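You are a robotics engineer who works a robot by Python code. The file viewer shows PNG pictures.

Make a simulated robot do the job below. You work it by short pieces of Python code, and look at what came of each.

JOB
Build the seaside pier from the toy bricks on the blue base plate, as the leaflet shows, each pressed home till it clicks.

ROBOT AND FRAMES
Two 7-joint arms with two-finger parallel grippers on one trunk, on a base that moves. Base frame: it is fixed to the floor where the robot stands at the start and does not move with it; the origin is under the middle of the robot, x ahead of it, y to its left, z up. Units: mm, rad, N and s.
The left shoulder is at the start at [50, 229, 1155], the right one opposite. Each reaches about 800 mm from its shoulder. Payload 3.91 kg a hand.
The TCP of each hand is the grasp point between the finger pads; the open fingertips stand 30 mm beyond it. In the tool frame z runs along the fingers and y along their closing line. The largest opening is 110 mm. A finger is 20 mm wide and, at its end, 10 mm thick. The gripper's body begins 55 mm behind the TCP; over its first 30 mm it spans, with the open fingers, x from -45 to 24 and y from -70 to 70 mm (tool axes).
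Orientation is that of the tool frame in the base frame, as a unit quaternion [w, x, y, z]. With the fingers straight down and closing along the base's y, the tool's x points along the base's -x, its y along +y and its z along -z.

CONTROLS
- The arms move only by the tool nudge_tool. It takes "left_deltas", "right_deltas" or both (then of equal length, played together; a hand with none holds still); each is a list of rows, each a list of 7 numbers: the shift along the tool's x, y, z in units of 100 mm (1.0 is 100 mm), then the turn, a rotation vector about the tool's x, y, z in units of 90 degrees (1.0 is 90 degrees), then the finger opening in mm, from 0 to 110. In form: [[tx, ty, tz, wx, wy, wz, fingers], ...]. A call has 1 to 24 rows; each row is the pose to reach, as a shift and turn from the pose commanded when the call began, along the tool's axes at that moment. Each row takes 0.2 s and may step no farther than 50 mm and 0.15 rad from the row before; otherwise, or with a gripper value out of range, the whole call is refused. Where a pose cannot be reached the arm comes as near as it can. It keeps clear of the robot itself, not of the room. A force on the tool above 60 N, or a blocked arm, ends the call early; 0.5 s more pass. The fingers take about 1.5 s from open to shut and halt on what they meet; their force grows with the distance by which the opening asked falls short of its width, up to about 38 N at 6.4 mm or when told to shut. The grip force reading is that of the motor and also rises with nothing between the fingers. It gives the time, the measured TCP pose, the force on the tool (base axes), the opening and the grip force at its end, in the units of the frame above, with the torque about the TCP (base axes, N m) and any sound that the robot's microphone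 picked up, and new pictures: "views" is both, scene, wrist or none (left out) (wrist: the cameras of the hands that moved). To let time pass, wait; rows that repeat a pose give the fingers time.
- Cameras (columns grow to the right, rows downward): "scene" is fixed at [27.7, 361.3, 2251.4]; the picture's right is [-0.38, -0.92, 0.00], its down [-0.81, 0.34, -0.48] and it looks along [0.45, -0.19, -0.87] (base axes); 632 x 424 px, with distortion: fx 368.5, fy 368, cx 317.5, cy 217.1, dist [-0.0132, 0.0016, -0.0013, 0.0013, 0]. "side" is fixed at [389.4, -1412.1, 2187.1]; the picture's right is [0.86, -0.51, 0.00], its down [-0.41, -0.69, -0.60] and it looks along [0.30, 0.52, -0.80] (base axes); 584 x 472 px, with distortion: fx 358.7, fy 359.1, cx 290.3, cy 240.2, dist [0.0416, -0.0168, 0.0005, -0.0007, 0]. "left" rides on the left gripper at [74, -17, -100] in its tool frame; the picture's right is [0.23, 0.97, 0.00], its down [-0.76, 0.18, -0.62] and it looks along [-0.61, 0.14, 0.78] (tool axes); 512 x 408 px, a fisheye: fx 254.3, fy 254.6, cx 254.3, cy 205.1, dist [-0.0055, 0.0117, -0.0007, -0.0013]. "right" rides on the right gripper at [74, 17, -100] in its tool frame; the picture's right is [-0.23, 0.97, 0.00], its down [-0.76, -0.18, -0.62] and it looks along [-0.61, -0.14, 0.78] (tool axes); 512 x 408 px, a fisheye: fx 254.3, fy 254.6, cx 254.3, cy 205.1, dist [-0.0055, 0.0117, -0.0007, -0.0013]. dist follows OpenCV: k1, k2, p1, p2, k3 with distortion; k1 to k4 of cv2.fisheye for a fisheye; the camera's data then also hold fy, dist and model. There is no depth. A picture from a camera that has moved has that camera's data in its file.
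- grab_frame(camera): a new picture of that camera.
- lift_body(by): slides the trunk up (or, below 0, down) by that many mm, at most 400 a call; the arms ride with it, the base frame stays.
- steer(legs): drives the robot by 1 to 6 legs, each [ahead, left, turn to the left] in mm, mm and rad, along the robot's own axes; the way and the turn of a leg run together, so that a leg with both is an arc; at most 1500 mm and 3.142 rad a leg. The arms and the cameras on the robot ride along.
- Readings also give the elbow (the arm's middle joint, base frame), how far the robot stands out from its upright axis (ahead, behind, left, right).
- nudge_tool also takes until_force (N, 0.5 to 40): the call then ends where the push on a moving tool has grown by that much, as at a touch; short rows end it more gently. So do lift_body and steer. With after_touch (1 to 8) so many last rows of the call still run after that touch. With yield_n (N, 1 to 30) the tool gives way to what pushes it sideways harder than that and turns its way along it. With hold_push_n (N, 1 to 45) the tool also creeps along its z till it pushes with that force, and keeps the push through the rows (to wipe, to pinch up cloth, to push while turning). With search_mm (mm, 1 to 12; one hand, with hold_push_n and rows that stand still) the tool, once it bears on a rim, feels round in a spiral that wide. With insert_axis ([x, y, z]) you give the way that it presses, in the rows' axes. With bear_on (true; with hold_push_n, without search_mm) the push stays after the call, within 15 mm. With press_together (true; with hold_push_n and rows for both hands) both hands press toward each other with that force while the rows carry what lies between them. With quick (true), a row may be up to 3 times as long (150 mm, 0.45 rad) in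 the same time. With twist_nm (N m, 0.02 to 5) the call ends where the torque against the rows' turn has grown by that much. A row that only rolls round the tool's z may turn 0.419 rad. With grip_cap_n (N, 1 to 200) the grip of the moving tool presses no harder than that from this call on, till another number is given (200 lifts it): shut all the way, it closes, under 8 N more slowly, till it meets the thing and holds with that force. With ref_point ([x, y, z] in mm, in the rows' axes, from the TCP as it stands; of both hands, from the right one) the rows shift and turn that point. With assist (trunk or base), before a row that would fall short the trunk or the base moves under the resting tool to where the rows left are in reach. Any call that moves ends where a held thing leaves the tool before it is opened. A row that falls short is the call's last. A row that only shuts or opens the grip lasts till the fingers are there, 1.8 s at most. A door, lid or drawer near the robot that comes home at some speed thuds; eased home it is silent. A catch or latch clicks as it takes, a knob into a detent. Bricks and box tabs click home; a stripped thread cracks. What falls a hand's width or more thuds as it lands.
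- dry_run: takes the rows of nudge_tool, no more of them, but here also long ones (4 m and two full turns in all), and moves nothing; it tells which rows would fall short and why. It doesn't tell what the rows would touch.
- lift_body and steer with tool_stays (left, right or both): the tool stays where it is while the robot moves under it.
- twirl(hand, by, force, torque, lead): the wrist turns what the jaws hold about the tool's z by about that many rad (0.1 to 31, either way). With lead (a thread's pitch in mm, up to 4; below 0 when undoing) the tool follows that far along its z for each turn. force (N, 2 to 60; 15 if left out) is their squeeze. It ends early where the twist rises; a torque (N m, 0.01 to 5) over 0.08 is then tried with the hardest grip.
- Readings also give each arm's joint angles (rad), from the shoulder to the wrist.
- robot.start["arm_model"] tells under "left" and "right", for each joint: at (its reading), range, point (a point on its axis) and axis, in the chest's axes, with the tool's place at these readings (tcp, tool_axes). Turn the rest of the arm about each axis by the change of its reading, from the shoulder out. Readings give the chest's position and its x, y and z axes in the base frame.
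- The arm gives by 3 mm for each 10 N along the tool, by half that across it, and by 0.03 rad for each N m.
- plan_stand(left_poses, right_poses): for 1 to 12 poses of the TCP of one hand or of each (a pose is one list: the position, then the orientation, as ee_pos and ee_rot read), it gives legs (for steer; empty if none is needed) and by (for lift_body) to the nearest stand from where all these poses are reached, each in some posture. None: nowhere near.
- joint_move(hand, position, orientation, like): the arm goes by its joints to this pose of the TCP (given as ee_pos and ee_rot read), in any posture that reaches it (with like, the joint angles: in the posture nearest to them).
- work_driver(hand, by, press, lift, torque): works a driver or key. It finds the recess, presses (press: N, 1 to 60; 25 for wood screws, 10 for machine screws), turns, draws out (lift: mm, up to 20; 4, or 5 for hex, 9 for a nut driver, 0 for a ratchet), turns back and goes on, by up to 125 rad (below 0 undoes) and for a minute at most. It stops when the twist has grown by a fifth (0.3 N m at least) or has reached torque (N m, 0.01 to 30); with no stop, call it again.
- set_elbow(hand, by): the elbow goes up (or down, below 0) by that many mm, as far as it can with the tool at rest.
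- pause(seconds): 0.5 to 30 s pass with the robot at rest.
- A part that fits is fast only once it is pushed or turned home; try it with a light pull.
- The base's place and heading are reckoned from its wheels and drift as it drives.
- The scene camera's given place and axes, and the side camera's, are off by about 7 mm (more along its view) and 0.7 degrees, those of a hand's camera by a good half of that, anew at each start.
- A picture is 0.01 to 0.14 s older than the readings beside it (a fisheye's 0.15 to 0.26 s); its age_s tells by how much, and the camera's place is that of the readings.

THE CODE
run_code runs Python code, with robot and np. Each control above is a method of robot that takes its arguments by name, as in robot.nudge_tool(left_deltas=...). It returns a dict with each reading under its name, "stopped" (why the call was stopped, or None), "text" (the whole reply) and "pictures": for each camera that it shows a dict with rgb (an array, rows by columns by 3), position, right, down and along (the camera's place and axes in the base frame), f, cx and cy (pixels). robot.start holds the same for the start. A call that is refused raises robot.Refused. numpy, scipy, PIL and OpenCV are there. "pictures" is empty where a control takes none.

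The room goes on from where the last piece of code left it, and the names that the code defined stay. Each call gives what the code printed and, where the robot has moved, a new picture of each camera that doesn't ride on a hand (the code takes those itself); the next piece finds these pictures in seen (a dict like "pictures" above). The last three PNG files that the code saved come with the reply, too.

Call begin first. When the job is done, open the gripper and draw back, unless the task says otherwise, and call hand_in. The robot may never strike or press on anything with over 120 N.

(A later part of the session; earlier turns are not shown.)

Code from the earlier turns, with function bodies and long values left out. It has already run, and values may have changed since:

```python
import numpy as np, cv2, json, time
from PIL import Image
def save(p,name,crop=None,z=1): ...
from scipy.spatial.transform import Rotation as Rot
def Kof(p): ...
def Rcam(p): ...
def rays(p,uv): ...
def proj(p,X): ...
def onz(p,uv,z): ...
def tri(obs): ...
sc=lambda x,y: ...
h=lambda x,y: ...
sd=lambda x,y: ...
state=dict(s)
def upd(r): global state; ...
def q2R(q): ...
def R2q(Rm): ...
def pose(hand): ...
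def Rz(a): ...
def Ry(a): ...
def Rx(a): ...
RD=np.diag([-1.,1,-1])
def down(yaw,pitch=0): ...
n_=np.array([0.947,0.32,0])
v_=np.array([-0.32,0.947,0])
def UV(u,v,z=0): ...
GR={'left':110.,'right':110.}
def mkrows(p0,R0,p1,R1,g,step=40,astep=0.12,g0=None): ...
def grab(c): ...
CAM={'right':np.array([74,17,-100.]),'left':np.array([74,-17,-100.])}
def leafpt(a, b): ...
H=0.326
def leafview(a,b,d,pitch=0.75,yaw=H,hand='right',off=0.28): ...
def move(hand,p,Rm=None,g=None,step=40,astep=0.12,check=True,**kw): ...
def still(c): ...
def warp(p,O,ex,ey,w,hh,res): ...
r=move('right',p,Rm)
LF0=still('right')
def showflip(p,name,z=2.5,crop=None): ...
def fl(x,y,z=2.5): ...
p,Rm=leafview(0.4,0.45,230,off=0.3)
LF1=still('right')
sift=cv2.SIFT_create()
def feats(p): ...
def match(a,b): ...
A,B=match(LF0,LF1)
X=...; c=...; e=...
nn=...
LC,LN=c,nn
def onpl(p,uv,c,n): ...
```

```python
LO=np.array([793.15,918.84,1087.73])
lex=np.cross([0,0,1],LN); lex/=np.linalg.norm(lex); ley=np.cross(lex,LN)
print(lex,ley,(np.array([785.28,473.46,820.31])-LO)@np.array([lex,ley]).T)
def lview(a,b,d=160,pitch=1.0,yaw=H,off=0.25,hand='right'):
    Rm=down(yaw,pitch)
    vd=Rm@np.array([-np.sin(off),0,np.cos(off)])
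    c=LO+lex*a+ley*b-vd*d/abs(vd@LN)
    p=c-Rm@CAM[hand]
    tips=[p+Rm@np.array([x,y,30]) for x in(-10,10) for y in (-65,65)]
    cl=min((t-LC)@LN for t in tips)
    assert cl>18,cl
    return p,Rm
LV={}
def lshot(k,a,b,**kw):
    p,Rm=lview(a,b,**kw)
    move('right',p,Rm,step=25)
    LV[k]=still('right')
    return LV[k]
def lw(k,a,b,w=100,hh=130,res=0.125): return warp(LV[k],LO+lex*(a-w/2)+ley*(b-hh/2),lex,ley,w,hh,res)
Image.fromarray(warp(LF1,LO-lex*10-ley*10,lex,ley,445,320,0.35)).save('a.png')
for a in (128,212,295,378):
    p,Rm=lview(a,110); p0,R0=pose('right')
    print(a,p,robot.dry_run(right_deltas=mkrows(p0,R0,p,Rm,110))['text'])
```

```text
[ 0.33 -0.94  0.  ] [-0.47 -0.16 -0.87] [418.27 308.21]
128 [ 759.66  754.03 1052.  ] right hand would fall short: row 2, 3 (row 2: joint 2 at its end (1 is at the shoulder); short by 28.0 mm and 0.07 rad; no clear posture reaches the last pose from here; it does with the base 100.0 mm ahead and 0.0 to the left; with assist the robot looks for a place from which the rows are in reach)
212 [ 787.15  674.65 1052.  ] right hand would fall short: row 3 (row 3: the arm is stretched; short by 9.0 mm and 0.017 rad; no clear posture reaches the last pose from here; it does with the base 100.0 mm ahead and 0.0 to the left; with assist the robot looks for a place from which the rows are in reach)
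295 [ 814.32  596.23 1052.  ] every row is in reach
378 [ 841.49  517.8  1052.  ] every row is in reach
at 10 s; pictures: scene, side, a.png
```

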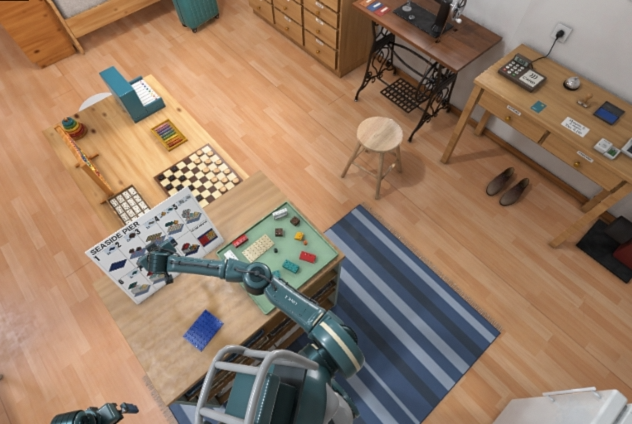

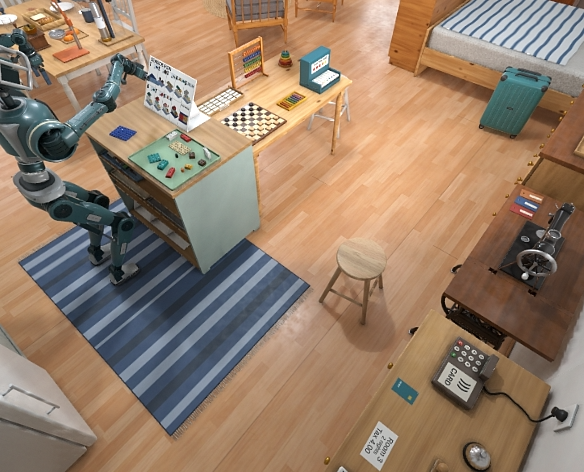

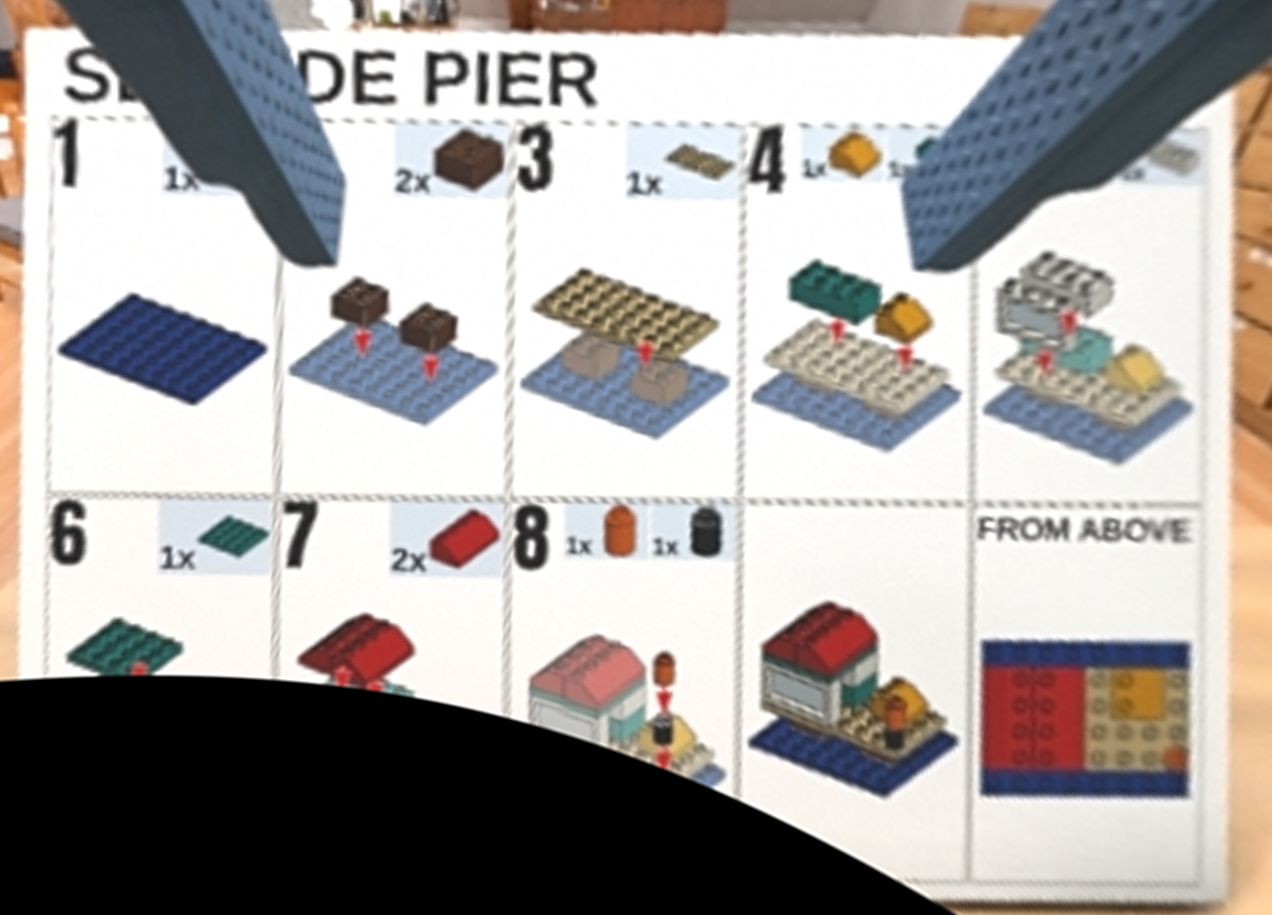

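```python
lshot(4,290,100); Image.fromarray(lw(4,290,90,110,130)).save('a.png')
lshot(5,372,100); Image.fromarray(lw(5,372,90,110,130)).save('b.png')
lshot(9,330,235); Image.fromarray(lw(9,330,235,170,110)).save('c.png')
print(pose('right'))
```

```text
(array([767.8, 542.5, 944. ]), array([[-0.51, -0.32,  0.8 ],
       [-0.17,  0.95,  0.27],
       [-0.84,  0.  , -0.54]]))
at 15 s; pictures: scene, side, a.png, b.png, c.png
```

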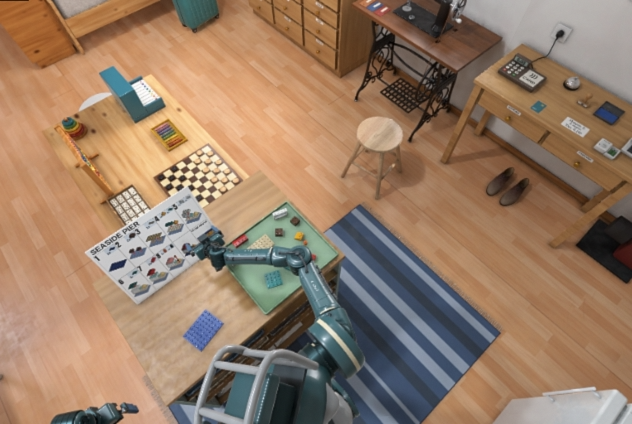

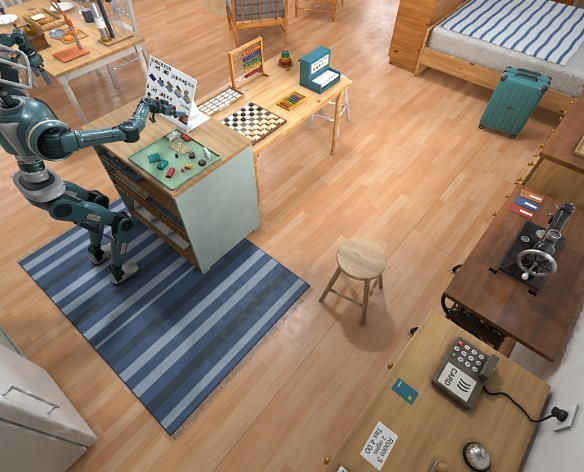

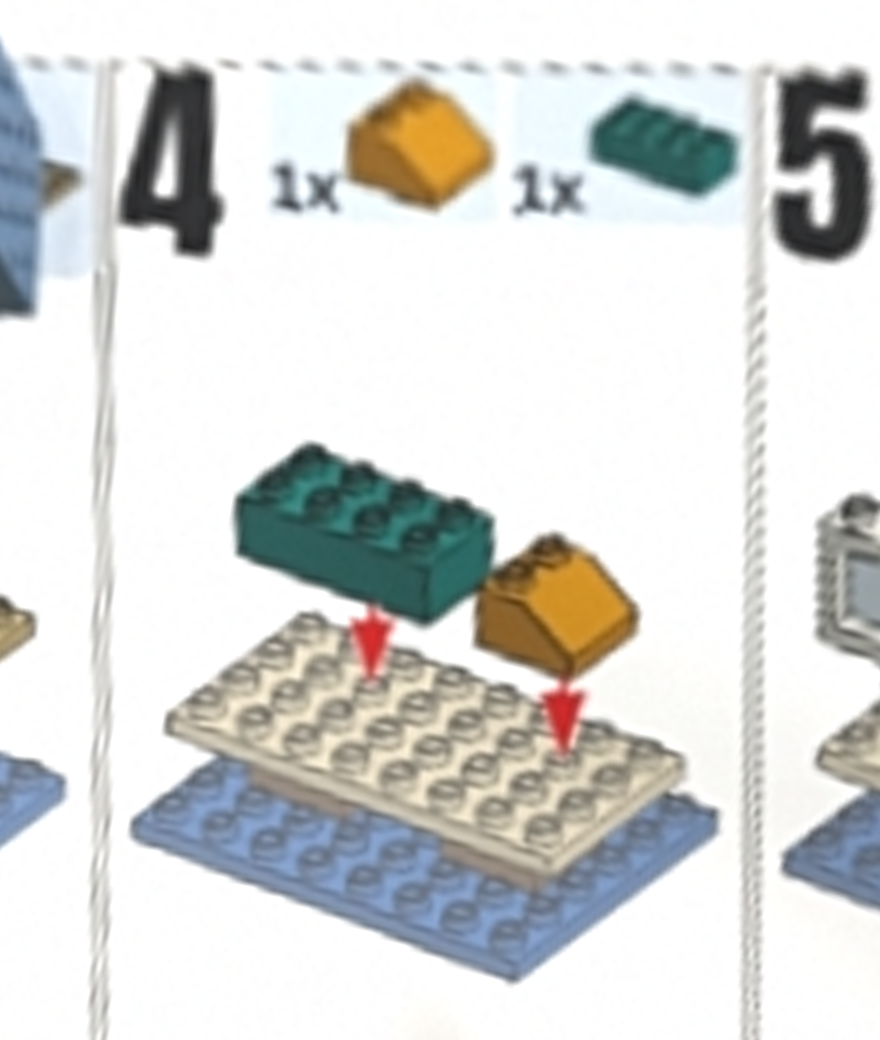

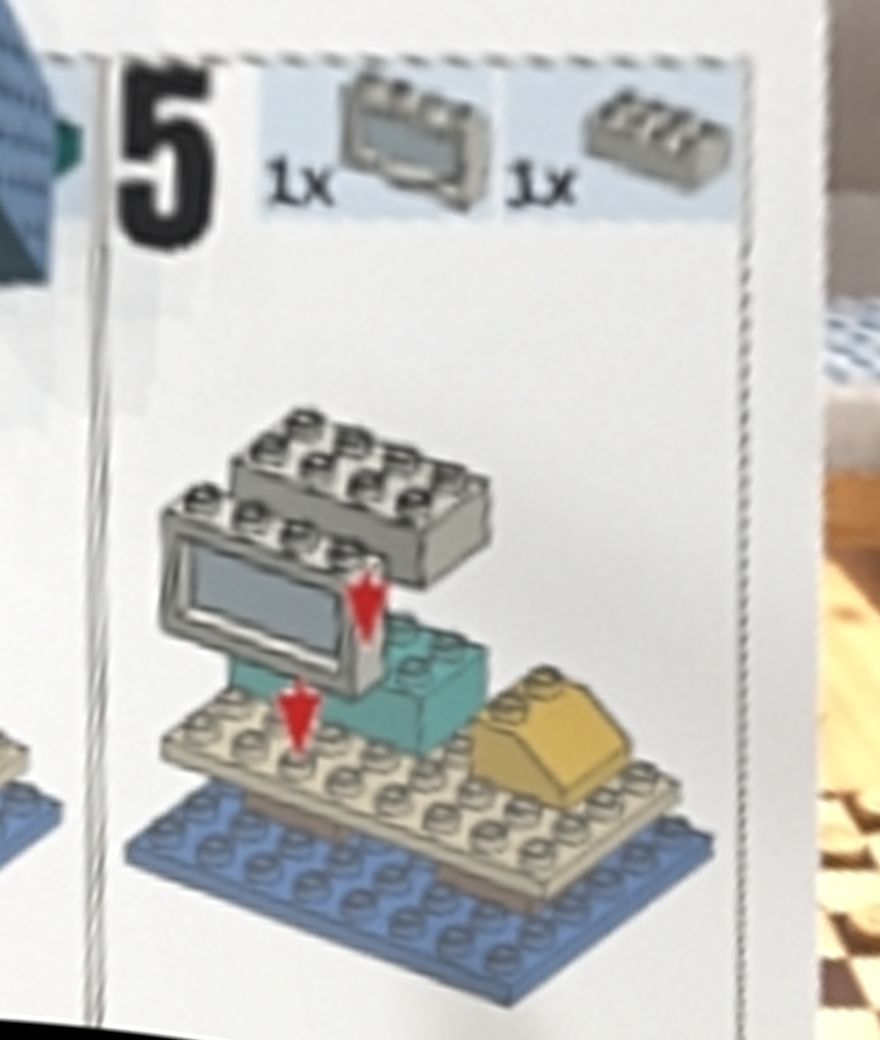

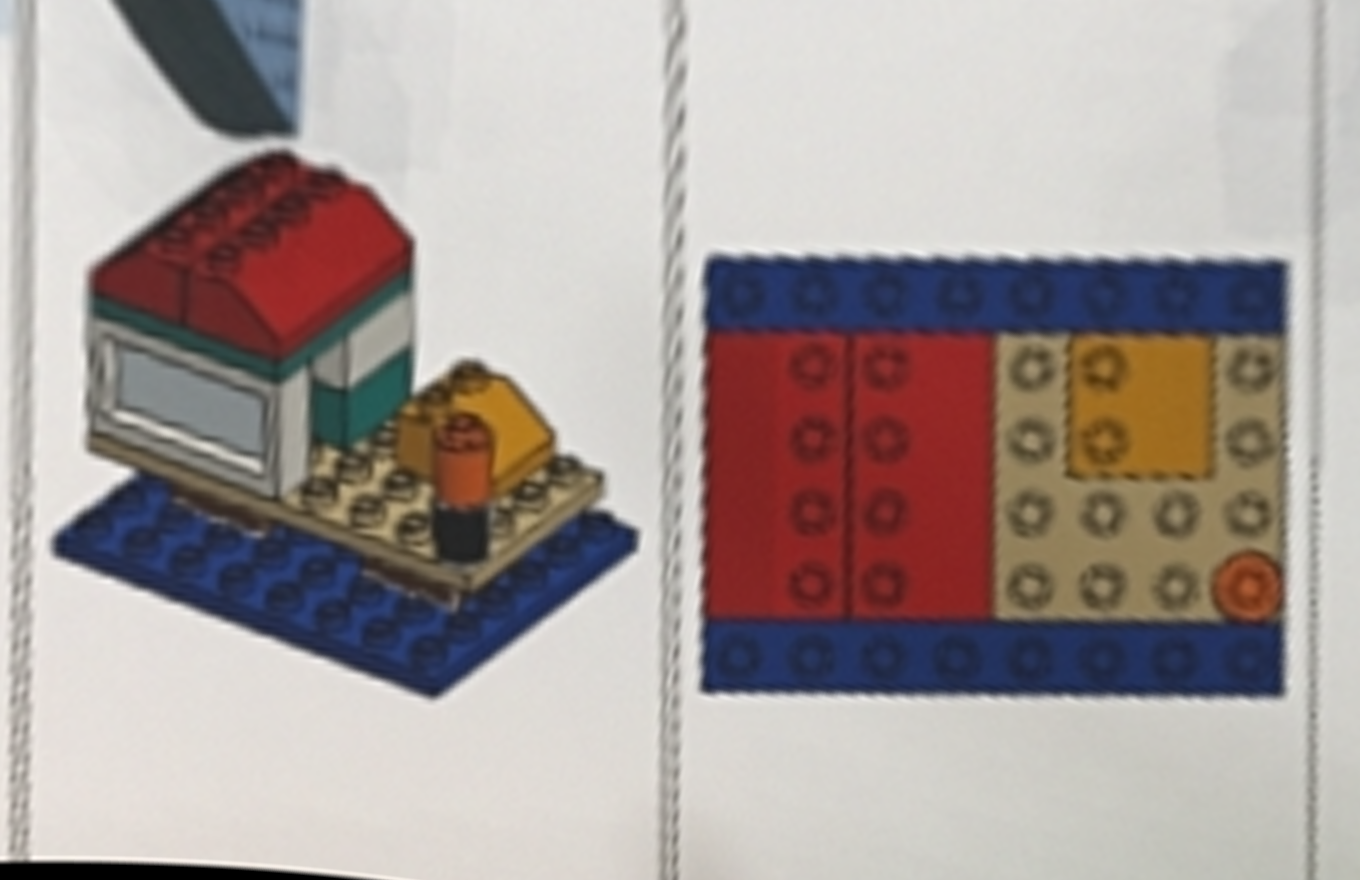

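```python
lshot(8,215,240,d=165,yaw=H+0.1); Image.fromarray(lw(8,205,230,110,130)).save('a.png')
try:
    lshot(3,215,110,d=172,yaw=H+0.2); Image.fromarray(lw(3,170,100,180,120)).save('b.png')
except Exception as e: print(e)
move('right',UV(620,150,1080),down(H))
p,Rm=lview(128,110,hand='left'); p0,R0=pose('left')
print(robot.dry_run(left_deltas=mkrows(p0,R0,p,Rm,110))['text'])
```

```text
left hand would fall short: row 11, 12, 13, 14 (row 11: joint 1, 2 at its end (1 is at the shoulder); short by 25.0 mm and 0.035 rad; another posture of the arm reaches the last pose; with assist the robot looks for a place from which the rows are in reach)
at 22 s; pictures: scene, side, a.png, b.png
```

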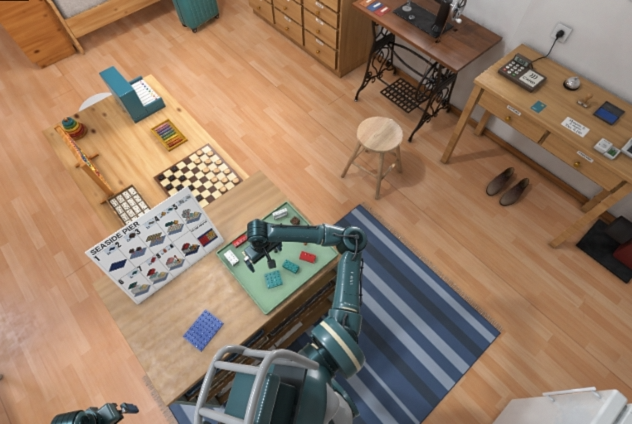

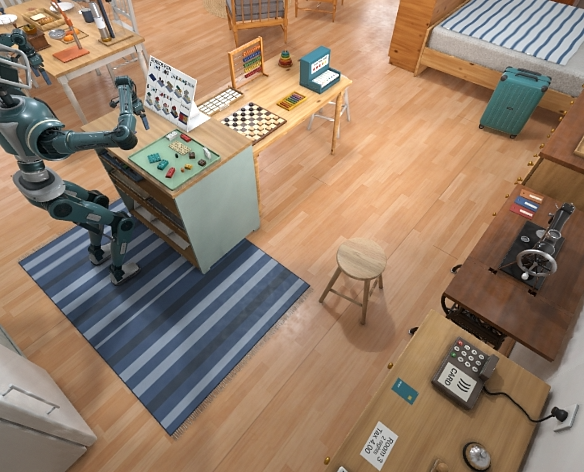

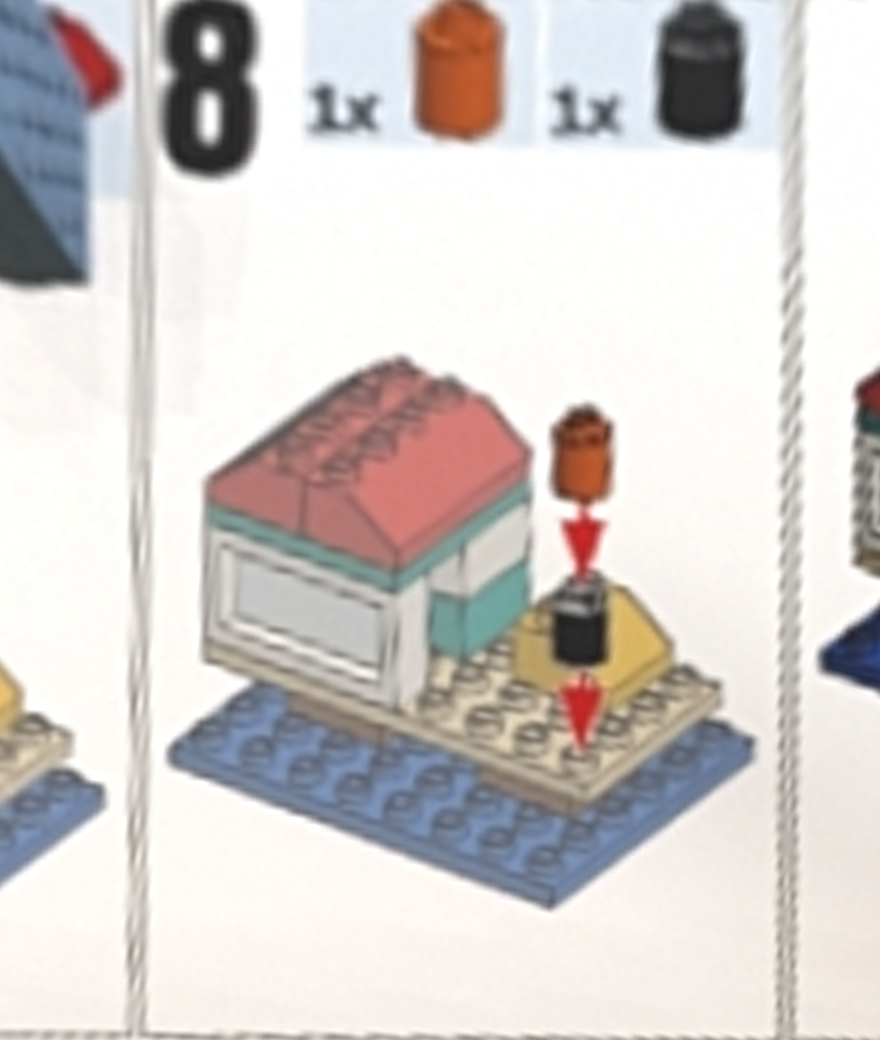

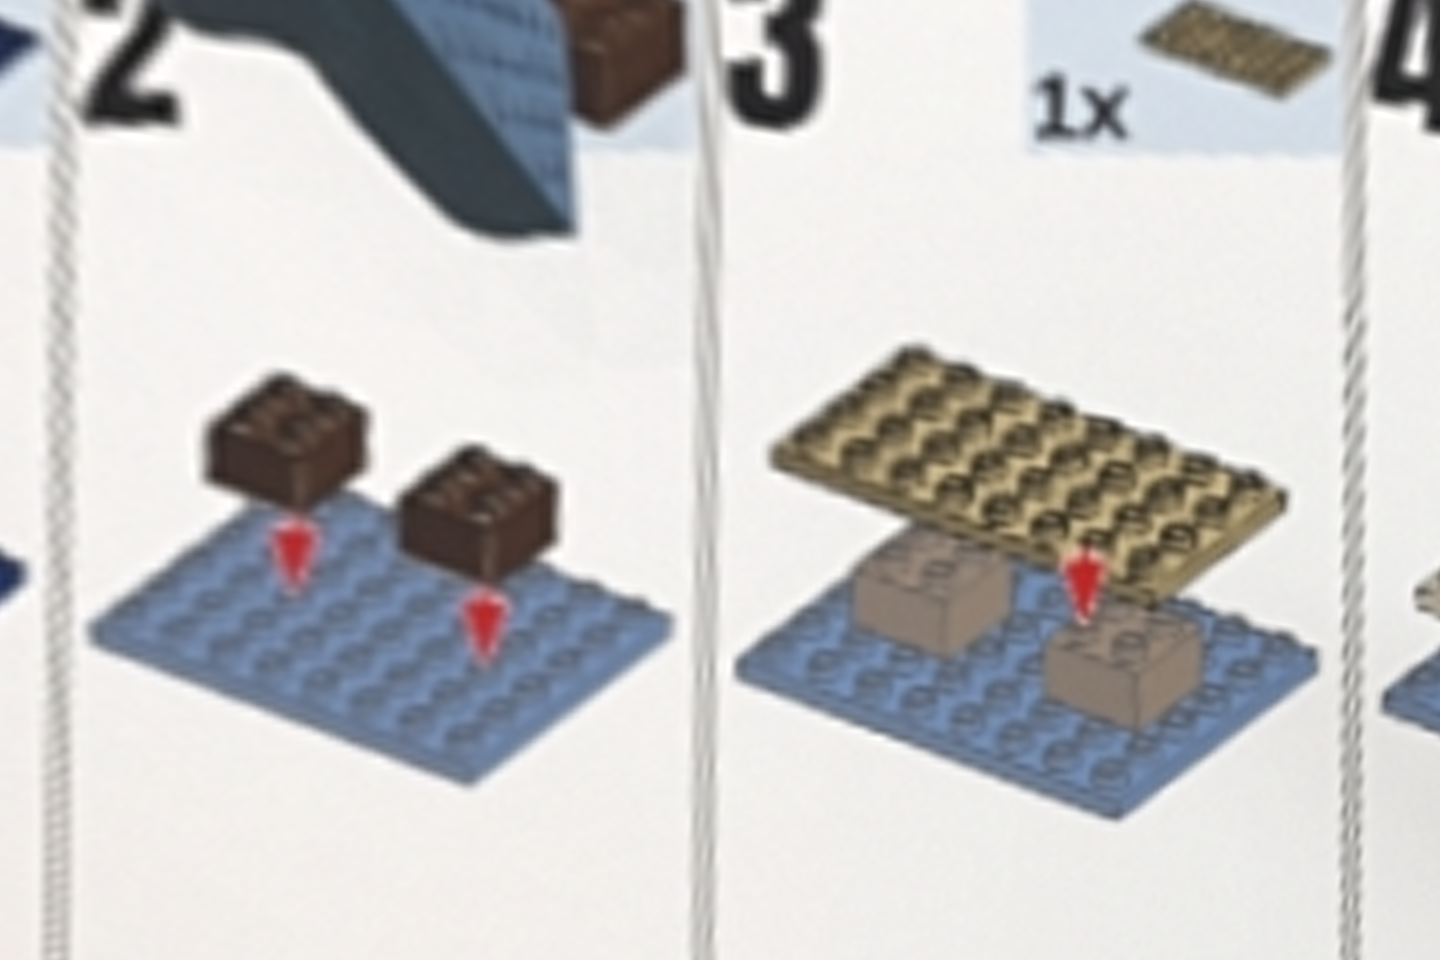

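```python
Image.fromarray(lw(8,90,230,170,130,0.15)).save('a.png')
T0=still('right'); showflip(T0,'b.png',crop=(0,130,512,408))
```

```text
at 23 s; pictures: scene, side, a.png, b.png
```

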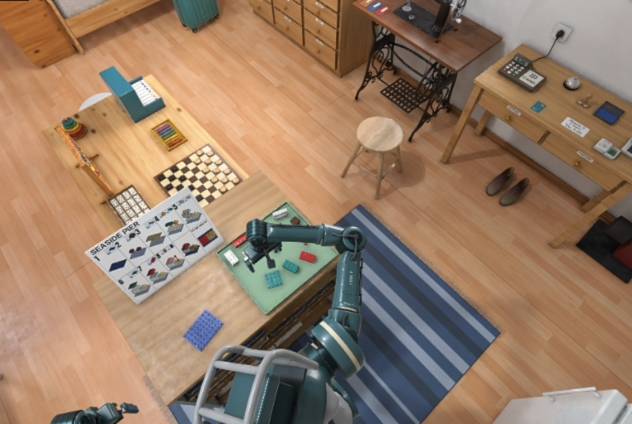

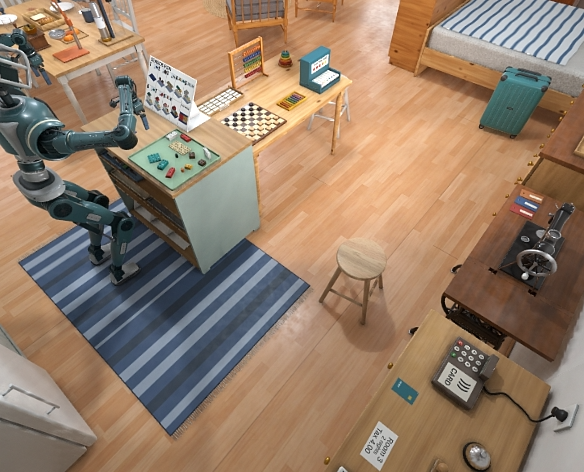

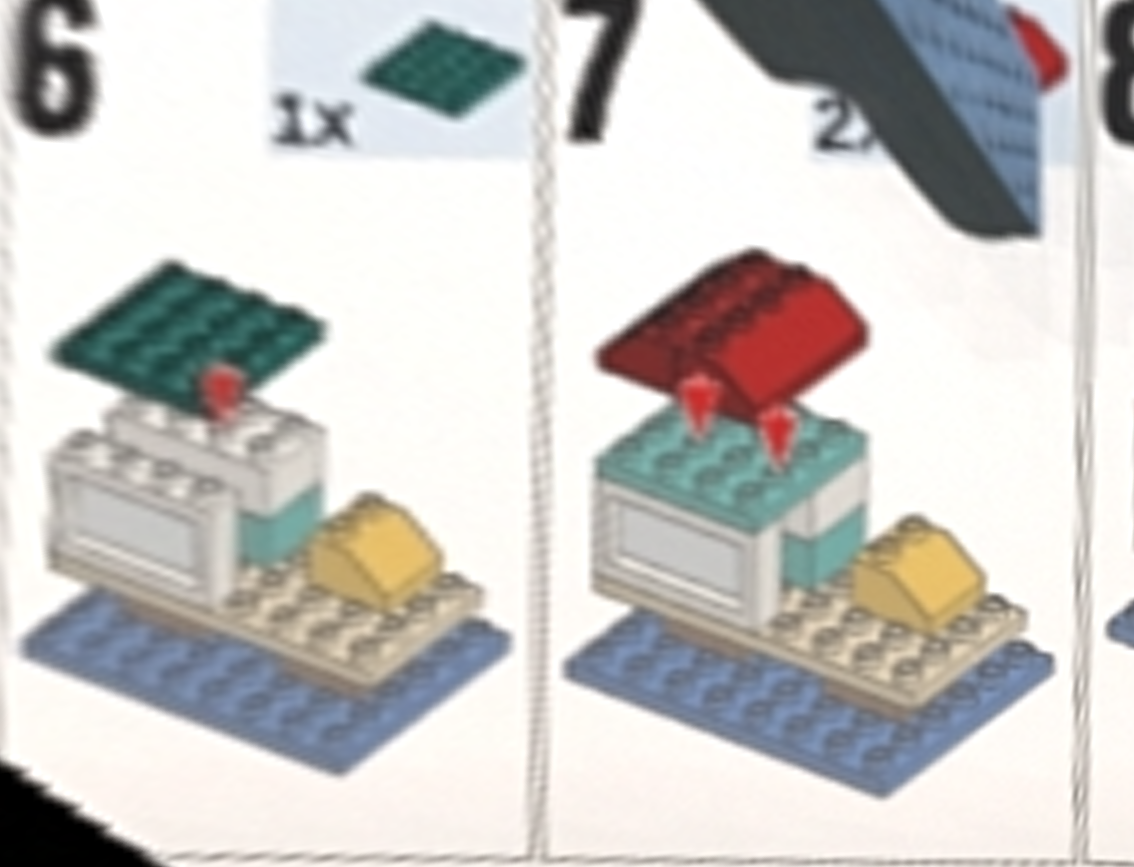

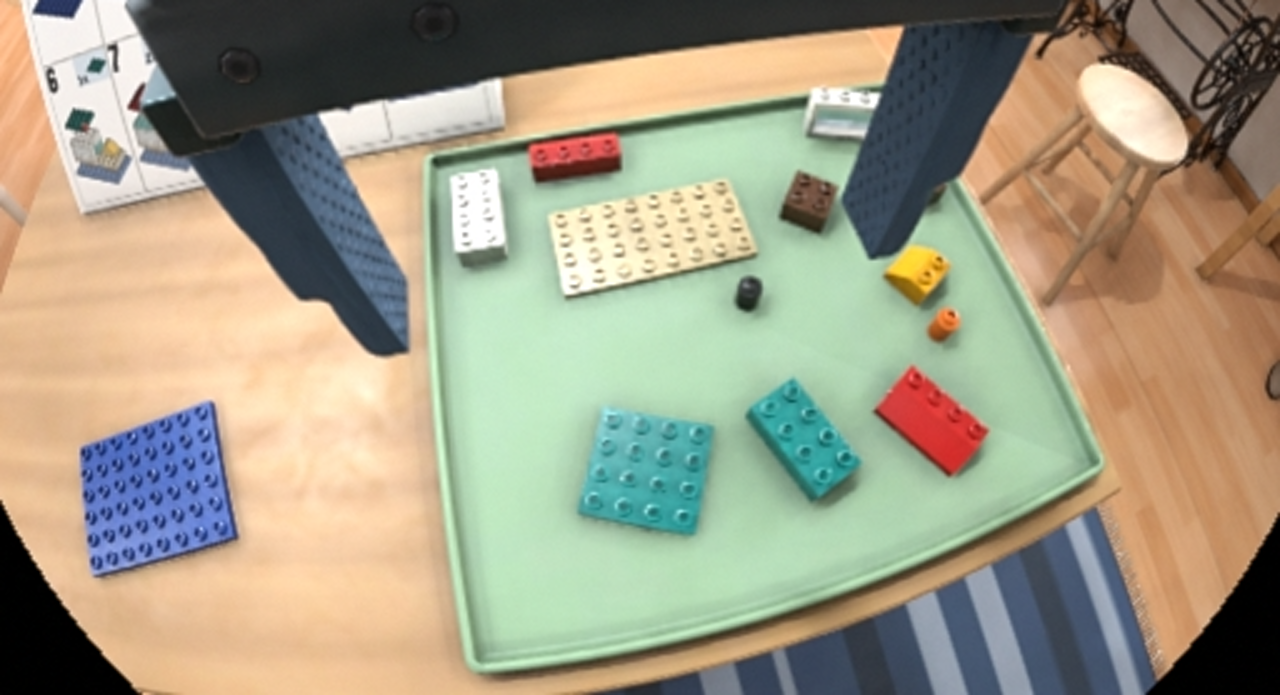

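```python
from scipy.optimize import least_squares
AM=robot.start['arm_model']
def fk(hand,q):
    m=AM[hand]; Rm=np.eye(3); t=np.zeros(3); pts=[]
    for i in range(7):
        a=np.array(m['axis'][i]); a=a/np.linalg.norm(a); p=np.array(m['point'][i])
        pts.append(Rm@p+t)
        Ri=Rot.from_rotvec(a*(q[i]-m['at'][i])).as_matrix()
        t=t+Rm@(p-Ri@p); Rm=Rm@Ri
    return Rm@np.array(m['tcp'])+t, Rm@np.array(m['tool_axes']).T, np.array(pts)
def chest(): return np.array(state['chest position']),np.array(state['chest axes']).T
cp,cR=chest(); a,b,_=fk('right',state['right_joint angles']); print(cR@a+cp,pose('right')[0],state['right_joint angles'])
def ik(hand,p,Rm,cp,cR,q0,marg=0.08):
    pl=cR.T@(p-cp); Rl=cR.T@Rm; rg=np.array(AM[hand]['range'])
    lo=rg[:,0]+marg; hi=rg[:,1]-marg; lo[3]=0.35
    def f(q):
        a,b,_=fk(hand,q); return np.r_[a-pl,200*Rot.from_matrix(b@Rl.T).as_rotvec(),0.3*(q-q0)]
    r=least_squares(f,np.clip(q0,lo+1e-3,hi-1e-3),bounds=(lo,hi),max_nfev=60)
    return r.x,np.linalg.norm(r.fun[:6])
# top view of tray
def topview(p,c,z,w,hh,res,yaw=H):
    ex=Rz(yaw)@np.array([0,-1.,0]); ey=Rz(yaw)@np.array([-1.,0,0])
    O=np.array([c[0],c[1],z])-ex*w/2-ey*hh/2
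    return warp(p,O,ex,ey,w,hh,res)
f2=lambda x,y:(511-((x+.5)/2.5-.5),407-(130+(y+.5)/2.5-.5))
PT={'white':(477,207,19),'red1':(575,150,19),'tan':(655,238,6),'brown1':(810,192,19),'window':(850,98,38),'yellow':(922,267,15),'orange':(948,320,19),'black':(750,287,19),'tealp':(648,468,6),'teal':(804,432,19),'red2':(935,415,15),'base':(157,490,4)}
for k,(x,y,z) in PT.items():
    X=onz(T0,[f2(x,y)],822+z)[0]; print(k,X,(X@n_).round(),(X@v_).round())
e=onz(T0,[f2(700,690),f2(1115,492)],822); print(e@n_,e@v_)
```

```text
[ 541.68  336.96 1079.82] [ 540.7  338.6 1079.2] [1.662, 0.904, -1.342, 1.824, 1.707, -1.843, 0.935]
white [701.5  469.22 841.  ] 814.0 220.0
red1 [758.43 410.97 841.  ] 850.0 146.0
tan [698.37 348.01 828.  ] 773.0 106.0
brown1 [737.28 244.45 841.  ] 776.0 -4.0
window [815.38 211.37 860.  ] 840.0 -61.0
yellow [684.52 167.87 837.  ] 702.0 -60.0
orange [643.27 156.67 841.  ] 659.0 -57.0
black [659.46 286.09 841.  ] 716.0 60.0
tealp [545.65 337.39 828.  ] 625.0 145.0
teal [568.83 253.5  841.  ] 620.0 58.0
red2 [581.28 171.51 837.  ] 605.0 -24.0
base [460.53 648.07 826.  ] 644.0 466.0
[496.62 508.48] [ 146.9  -138.17]
at 23 s; pictures: none, as the robot has not moved
```

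```python
r=upd(robot.steer(legs=[[-5,-35,0],[0,0,0.5]]))
print(r['text'])
cp,cR=chest(); print(cp@n_,cp@v_)
q0=np.array(state['right_joint angles'])
for k,(x,y,z) in PT.items():
    X=onz(T0,[f2(x,y)],822+z)[0]
    out=[]
    for yw in (-1.0,0.57,2.14):
        q,e=ik('right',np.array([X[0],X[1],865.]),down(yw),cp,cR,q0); out.append((round(e,1),q.round(2)))
    print(k,out)
```

```text
time_s: 25.1
left_ee_pos: [-18.1, 865.4, 1139.6]
left_ee_rot: [0.002, -0.393, 0.919, 0.0]
left_contact_force: [-1.1, 0.6, 0.1]
left_torque: [-0.03, -0.06, -0.04]
left_grip_width: 109.9
left_grasp_force: 0.0
left_joint angles: [0.339, 1.983, 0.037, 2.122, 2.112, -1.681, 0.52]
left_elbow: [-297.1, 765.1, 1286.8]
right_ee_pos: [529.7, 544.9, 1078.6]
right_ee_rot: [-0.002, -0.398, 0.917, 0.001]
right_contact_force: [-1.3, 0.5, -0.3]
right_torque: [-0.03, 0.0, 0.01]
right_grip_width: 110.0
right_grasp_force: 0.0
right_joint angles: [1.662, 0.904, -1.344, 1.824, 1.705, -1.843, 0.935]
right_elbow: [563.8, 254.6, 1182.8]
trunk travel left (down, up): [-382.0, 121.0]
robot x, y, heading: [54.6, 392.3, 0.808]
stands out: [488.0, 295.0, 585.0, 528.0]
chest position: [53.7, 390.1, 1161.7]
chest axes: [[0.6907, 0.7231, 0.0], [-0.7231, 0.6907, 0.0002], [0.0002, -0.0001, 1.0]]
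175.6859 352.2407
white [(np.float64(0.0), array([ 1.28,  1.04, -1.48,  1.34,  1.46, -1.38,  2.12])), (np.float64(0.0), array([ 1.31,  1.04, -1.52,  1.34,  1.48, -1.37,  0.55])), (np.float64(0.0), array([ 1.32,  1.04, -1.54,  1.34,  1.49, -1.36, -1.02]))]
red1 [(np.float64(0.0), array([ 1.29,  1.08, -1.49,  1.14,  1.52, -1.36,  1.87])), (np.float64(0.0), array([ 1.3 ,  1.08, -1.51,  1.14,  1.53, -1.36,  0.3 ])), (np.float64(0.0), array([ 1.31,  1.08, -1.52,  1.14,  1.53, -1.36, -1.27]))]
tan [(np.float64(0.0), array([ 1.29,  1.37, -1.58,  1.55,  1.52, -1.29,  1.99])), (np.float64(0.0), array([ 1.3 ,  1.37, -1.59,  1.55,  1.52, -1.29,  0.42])), (np.float64(0.0), array([ 1.31,  1.37, -1.6 ,  1.55,  1.52, -1.29, -1.15]))]
brown1 [(np.float64(0.0), array([ 1.31,  1.51, -1.64,  1.38,  1.62, -1.24,  1.67])), (np.float64(0.0), array([ 1.31,  1.51, -1.64,  1.38,  1.62, -1.24,  0.1 ])), (np.float64(0.0), array([ 1.31,  1.51, -1.64,  1.38,  1.62, -1.24, -1.47]))]
window [(np.float64(0.0), array([ 1.24,  1.29, -1.53,  0.83,  1.69, -1.31,  1.33])), (np.float64(0.0), array([ 1.23,  1.29, -1.5 ,  0.83,  1.68, -1.32, -0.24])), (np.float64(0.0), array([ 1.22,  1.29, -1.49,  0.83,  1.67, -1.32, -1.81]))]
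yellow [(np.float64(0.0), array([ 1.4 ,  1.78, -1.78,  1.59,  1.6 , -1.19,  1.61])), (np.float64(0.0), array([ 1.41,  1.78, -1.79,  1.59,  1.6 , -1.19,  0.04])), (np.float64(0.0), array([ 1.41,  1.78, -1.79,  1.59,  1.6 , -1.2 , -1.53]))]
orange [(np.float64(0.0), array([ 1.45,  1.91, -1.83,  1.76,  1.54, -1.19,  1.66])), (np.float64(0.0), array([ 1.44,  1.91, -1.83,  1.76,  1.54, -1.19,  0.1 ])), (np.float64(0.0), array([ 1.43,  1.91, -1.82,  1.76,  1.54, -1.18, -1.47]))]
black [(np.float64(0.0), array([ 1.34,  1.59, -1.69,  1.76,  1.51, -1.23,  1.98])), (np.float64(0.0), array([ 1.34,  1.59, -1.68,  1.76,  1.51, -1.23,  0.41])), (np.float64(0.0), array([ 1.34,  1.59, -1.68,  1.76,  1.51, -1.23, -1.16]))]
tealp [(np.float64(0.0), array([ 1.32,  1.6 , -1.72,  2.18,  1.34, -1.24,  2.42])), (np.float64(0.0), array([ 1.31,  1.6 , -1.71,  2.18,  1.34, -1.24,  0.85])), (np.float64(0.0), array([ 1.31,  1.6 , -1.7 ,  2.18,  1.34, -1.24, -0.72]))]
teal [(np.float64(0.0), array([ 1.41,  1.84, -1.83,  2.12,  1.38, -1.2 ,  2.12])), (np.float64(0.0), array([ 1.37,  1.84, -1.79,  2.12,  1.39, -1.19,  0.55])), (np.float64(0.0), array([ 1.32,  1.84, -1.76,  2.12,  1.4 , -1.18, -1.02]))]
red2 [(np.float64(0.0), array([ 1.46,  2.03, -1.87,  2.02,  1.43, -1.19,  1.82])), (np.float64(0.0), array([ 1.42,  2.03, -1.85,  2.02,  1.44, -1.17,  0.25])), (np.float64(0.0), array([ 1.38,  2.02, -1.82,  2.02,  1.46, -1.15, -1.32]))]
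base [(np.float64(0.0), array([ 1.13,  0.52, -1.31,  1.64,  1.19, -1.62,  2.86])), (np.float64(0.0), array([ 1.3 ,  0.55, -1.54,  1.64,  1.33, -1.48,  1.34])), (np.float64(0.0), array([ 1.36,  0.55, -1.62,  1.64,  1.38, -1.42, -0.22]))]
at 25 s; pictures: scene, side
```

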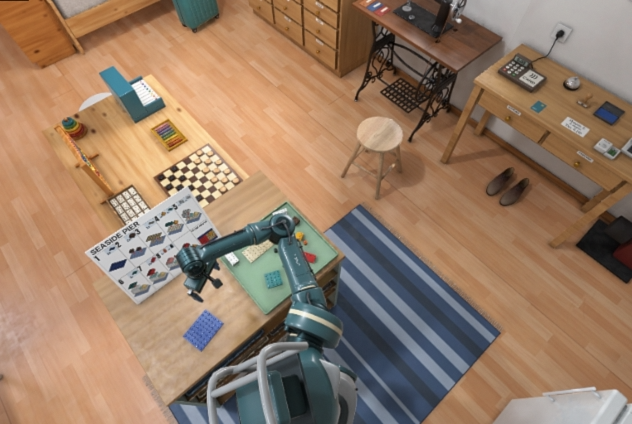

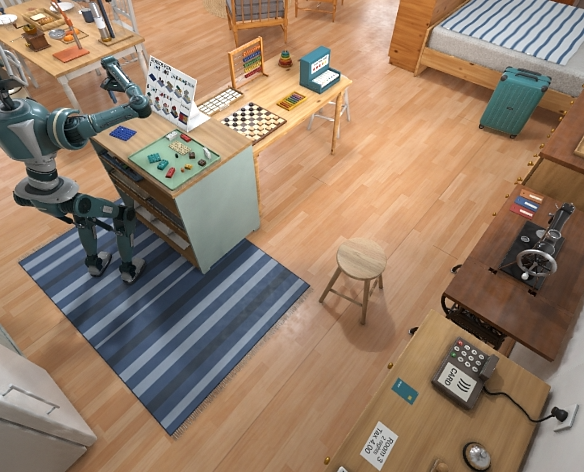

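```python
import pickle
def shot(hand='right'):
    upd(robot.pause(seconds=0.5)); p=grab(hand)
    p=dict(p); p['tcp'],p['tR']=pose(hand); p['q']=list(state[hand+'_joint angles']); p['grip']=state[hand+'_grip_width']; p['chest']=chest()
    return p
PC=np.array([460,650,0.])
CAL=[]
def calview(yaw,z,pitch=0,roll=0,dx=-25,dy=0):
    Rm=Rz(yaw)@Ry(-pitch)@Rx(roll)@RD
    p=np.array([PC[0],PC[1],825.])-Rm[:,2]*(z-825)+Rm[:,0]*dx+Rm[:,1]*dy
    move('right',p,Rm); CAL.append(shot()); print(CAL[-1]['tcp']-p, Rot.from_matrix(CAL[-1]['tR']@Rm.T).as_rotvec()*1000,CAL[-1]['q'],state['chest position'])
calview(0.57,960); calview(0.57,900)
showflip(CAL[0],'a.png',crop=(0,130,512,408)); showflip(CAL[1],'b.png',crop=(0,130,512,408))
for c in CAL:
    print(c['tR'].T@(c['position']-c['tcp']), (c['tR'].T@Rcam(c)).T.round(4).tolist())
```

```text
[ 2.45 -0.79  0.9 ] [ 3.04 -3.28 -0.49] [1.489, 0.539, -1.485, 1.59, 1.497, -1.613, 1.285] [53.6, 390.1, 1160.1]
[-1.05  1.41 -0.1 ] [-1.92 -0.56 -0.49] [1.384, 0.522, -1.527, 1.56, 1.408, -1.522, 1.278] [53.6, 390.1, 1160.1]
[  73.7    19.29 -100.71] [[-0.2267, 0.974, -0.0022], [-0.7607, -0.1785, -0.6241], [-0.6082, -0.1399, 0.7813]]
[  73.64   17.48 -100.39] [[-0.2254, 0.9743, 0.0004], [-0.7619, -0.176, -0.6233], [-0.6072, -0.1408, 0.782]]
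at 29 s; pictures: scene, side, a.png, b.png
```

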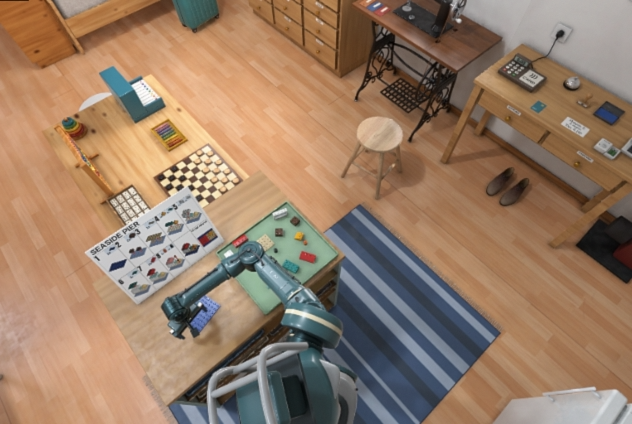

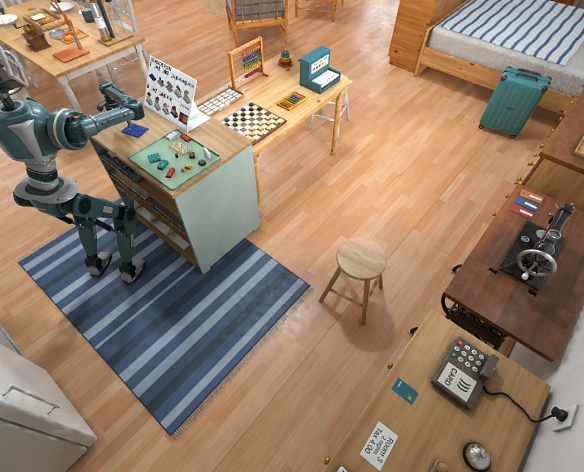

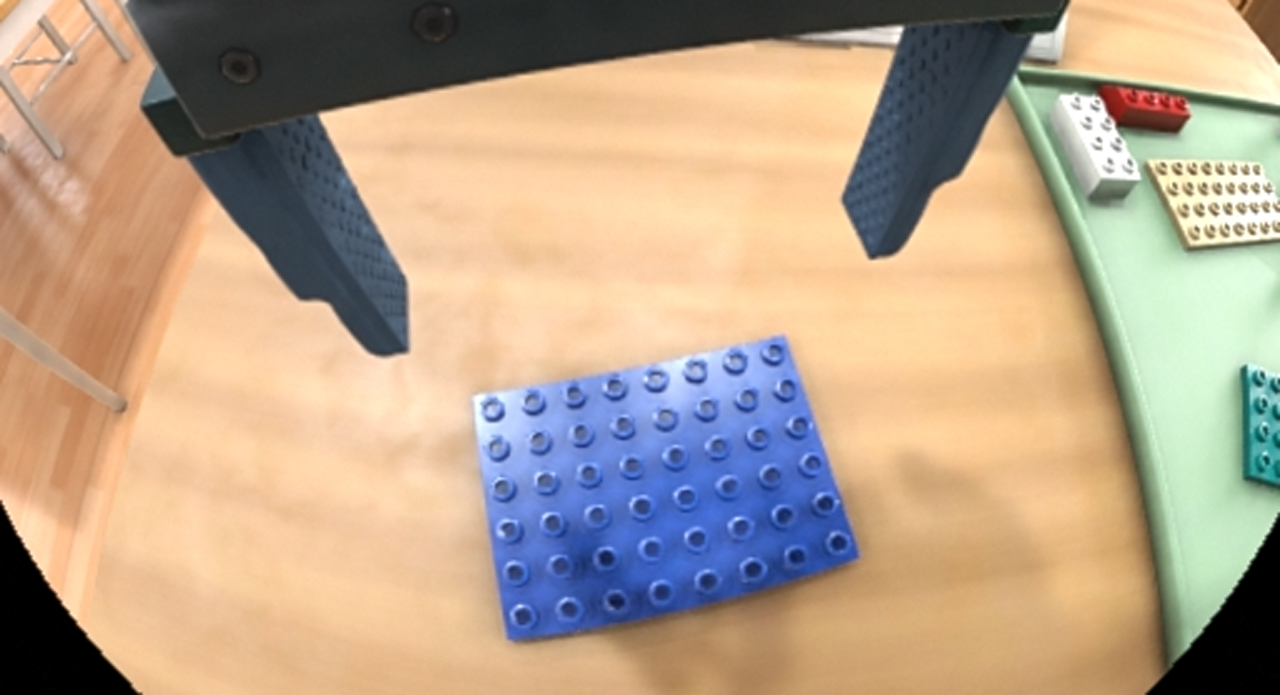

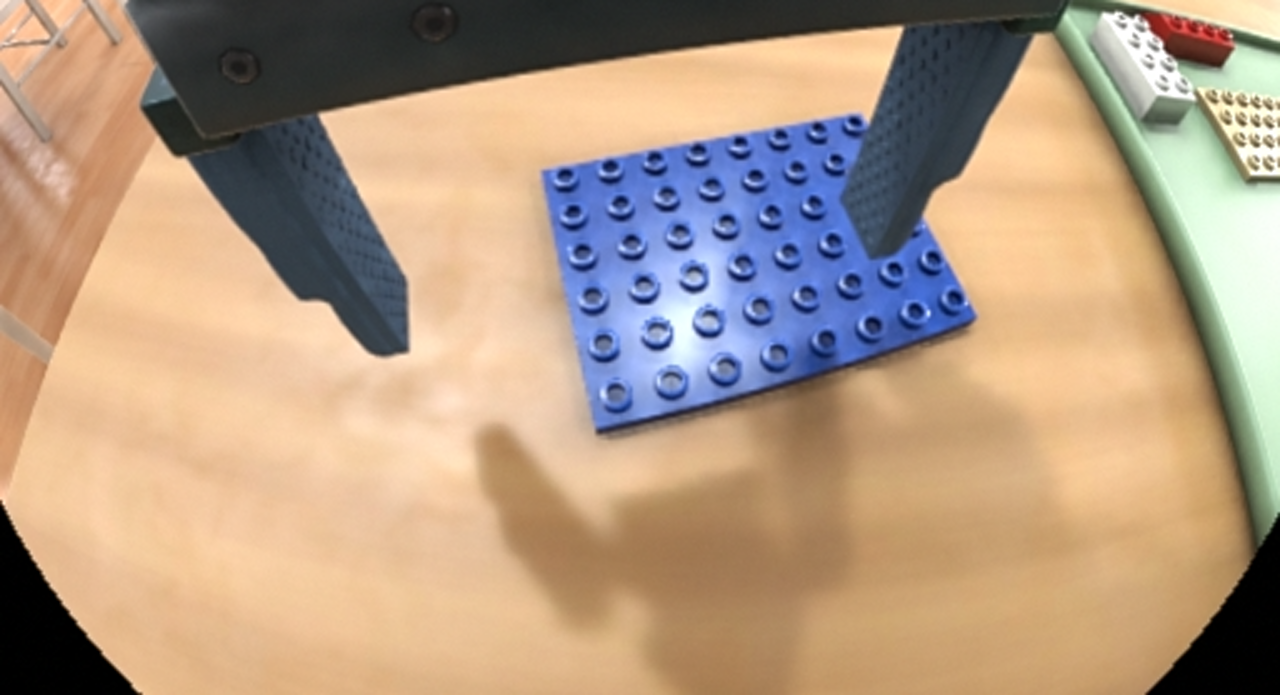

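```python
PC=np.array([455,660,0.])
for a in [(0.57,900,0,0,-55),(-0.2,910,0,0,-50),(-0.9,910,0,0,-50),(-0.9,950,0.3,0,-30),(-0.2,950,0,0.25,-30),(0.57,940,0.35,0,-40),(0.57,950,-0.15,0,-40),(1.3,950,0,-0.2,-30),(1.35,910,0,0,-50),(2.14,910,0,0,-50),(2.14,950,0,0,0),(2.14,950,0.3,0,-30),(1.3,990,0,0,0),(0.57,990,0,0,20)]:
    try: calview(*a)
    except RuntimeError as e: print(a,e)
for c in CAL:
    print(c['tR'].T@(c['position']-c['tcp']), Rot.from_matrix(c['tR'].T@Rcam(c)).as_rotvec()*1000)
def mont(ims,n):
    h_,w_=ims[0].shape[:2]; ims=list(ims)+[np.zeros_like(ims[0])]*((-len(ims))%n)
    return np.vstack([np.hstack(ims[i:i+n]) for i in range(0,len(ims),n)])
Image.fromarray(mont([c['rgb'][::-1,::-1][150:,70:440] for c in CAL],4)).save('a.png')
pickle.dump(CAL,open('cal.pkl','wb'))
```

```text
[-0.4  -0.88 -0.6 ] [-1.92 -0.56 -0.49] [1.389, 0.454, -1.515, 1.396, 1.414, -1.52, 1.18] [53.6, 390.1, 1160.1]
[ 0.1  -0.47  0.1 ] [4.38 3.58 3.65] [1.372, 0.59, -1.489, 1.571, 1.407, -1.538, 1.983] [55.1, 390.2, 1162.9]
[ 0.72  0.37 -0.3 ] [ 0.93 -2.67 -2.25] [1.34, 0.665, -1.461, 1.728, 1.386, -1.564, 2.765] [54.7, 390.5, 1161.0]
[-1.55  0.01 -0.58] [-1.36  1.78 -0.49] [1.492, 0.326, -1.557, 1.51, 1.424, -1.848, 2.885] [53.7, 390.6, 1166.0]
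[0.64 0.67 1.29] [-2.45 -1.62  6.02] [1.447, 0.791, -1.496, 1.939, 1.346, -1.382, 2.161] [54.9, 389.9, 1153.8]
[ 0.46 -0.3  -0.24] [  2.36  -0.46 -12.25] [1.541, 0.559, -1.646, 1.911, 1.162, -1.508, 1.632] [54.3, 389.9, 1158.2]
[ 0.18 -0.82  0.08] [ 1.54 -3.36  5.65] [1.487, 0.414, -1.524, 1.255, 1.625, -1.63, 1.079] [54.3, 389.9, 1158.2]
[-0.1   1.25  0.99] [-3.86  3.32  1.01] [1.557, 0.321, -1.634, 1.545, 1.415, -1.639, 0.731] [54.3, 390.2, 1160.5]
[-0.15  0.11  0.7 ] [ 2.19 -5.93  2.6 ] [1.45, 0.374, -1.583, 1.4, 1.464, -1.497, 0.489] [54.2, 390.2, 1160.5]
[ 0.15 -0.62 -1.  ] [-7.02  3.84 -2.69] [1.44, 0.36, -1.6, 1.501, 1.461, -1.491, -0.18] [53.2, 389.2, 1165.1]
[-0.5 -2.3 -1.5] [ 1.92  3.51 -2.69] [1.494, 0.529, -1.552, 1.665, 1.503, -1.555, -0.192] [53.2, 389.2, 1165.1]
[0.64 1.77 0.72] [ 0.33 -0.26 -0.87] [1.398, 0.714, -1.44, 1.784, 1.529, -1.325, -0.281] [53.1, 389.3, 1165.1]
[-0.3  0.4  1.1] [0.38 2.8  4.2 ] [1.55, 0.524, -1.492, 1.663, 1.56, -1.639, 0.641] [53.3, 390.2, 1164.4]
[-0.56 -0.21 -0.4 ] [ 3.04 -3.28 -0.49] [1.539, 0.539, -1.491, 1.744, 1.552, -1.639, 1.445] [54.5, 390.7, 1165.6]
[  73.7    19.29 -100.71] [-481.12 -602.18 1723.51]
[  73.64   17.48 -100.39] [-478.43 -602.53 1721.61]
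[  74.95   17.48 -101.79] [-478.1  -603.44 1722.79]
[  75.4    17.37 -100.81] [-479.3  -603.35 1725.89]
[  73.97   16.21 -100.83] [-475.2  -601.36 1723.17]
[  74.27   17.25 -102.25] [-478.5  -604.99 1724.31]
[  74.48   17.24 -100.08] [-478.01 -604.58 1725.26]
[  74.79   17.1  -100.06] [-480.14 -600.98 1723.45]
[  72.18   17.74 -101.27] [-476.64 -601.39 1725.63]
[  73.2    17.84 -100.53] [-480.76 -601.84 1725.02]
[  73.63   18.5  -101.25] [-475.28 -602.75 1724.3 ]
[ 72.72  18.15 -99.5 ] [-477.46 -603.68 1725.43]
[  72.62   16.27 -101.02] [-475.64 -604.32 1726.65]
[  72.44   18.94 -100.2 ] [-477.09 -603.52 1723.44]
[ 74.01  18.74 -99.72] [-477.1  -601.47 1723.1 ]
[  72.75   18.92 -101.11] [-475.71 -603.74 1724.38]
at 56 s; pictures: scene, side, a.png
```

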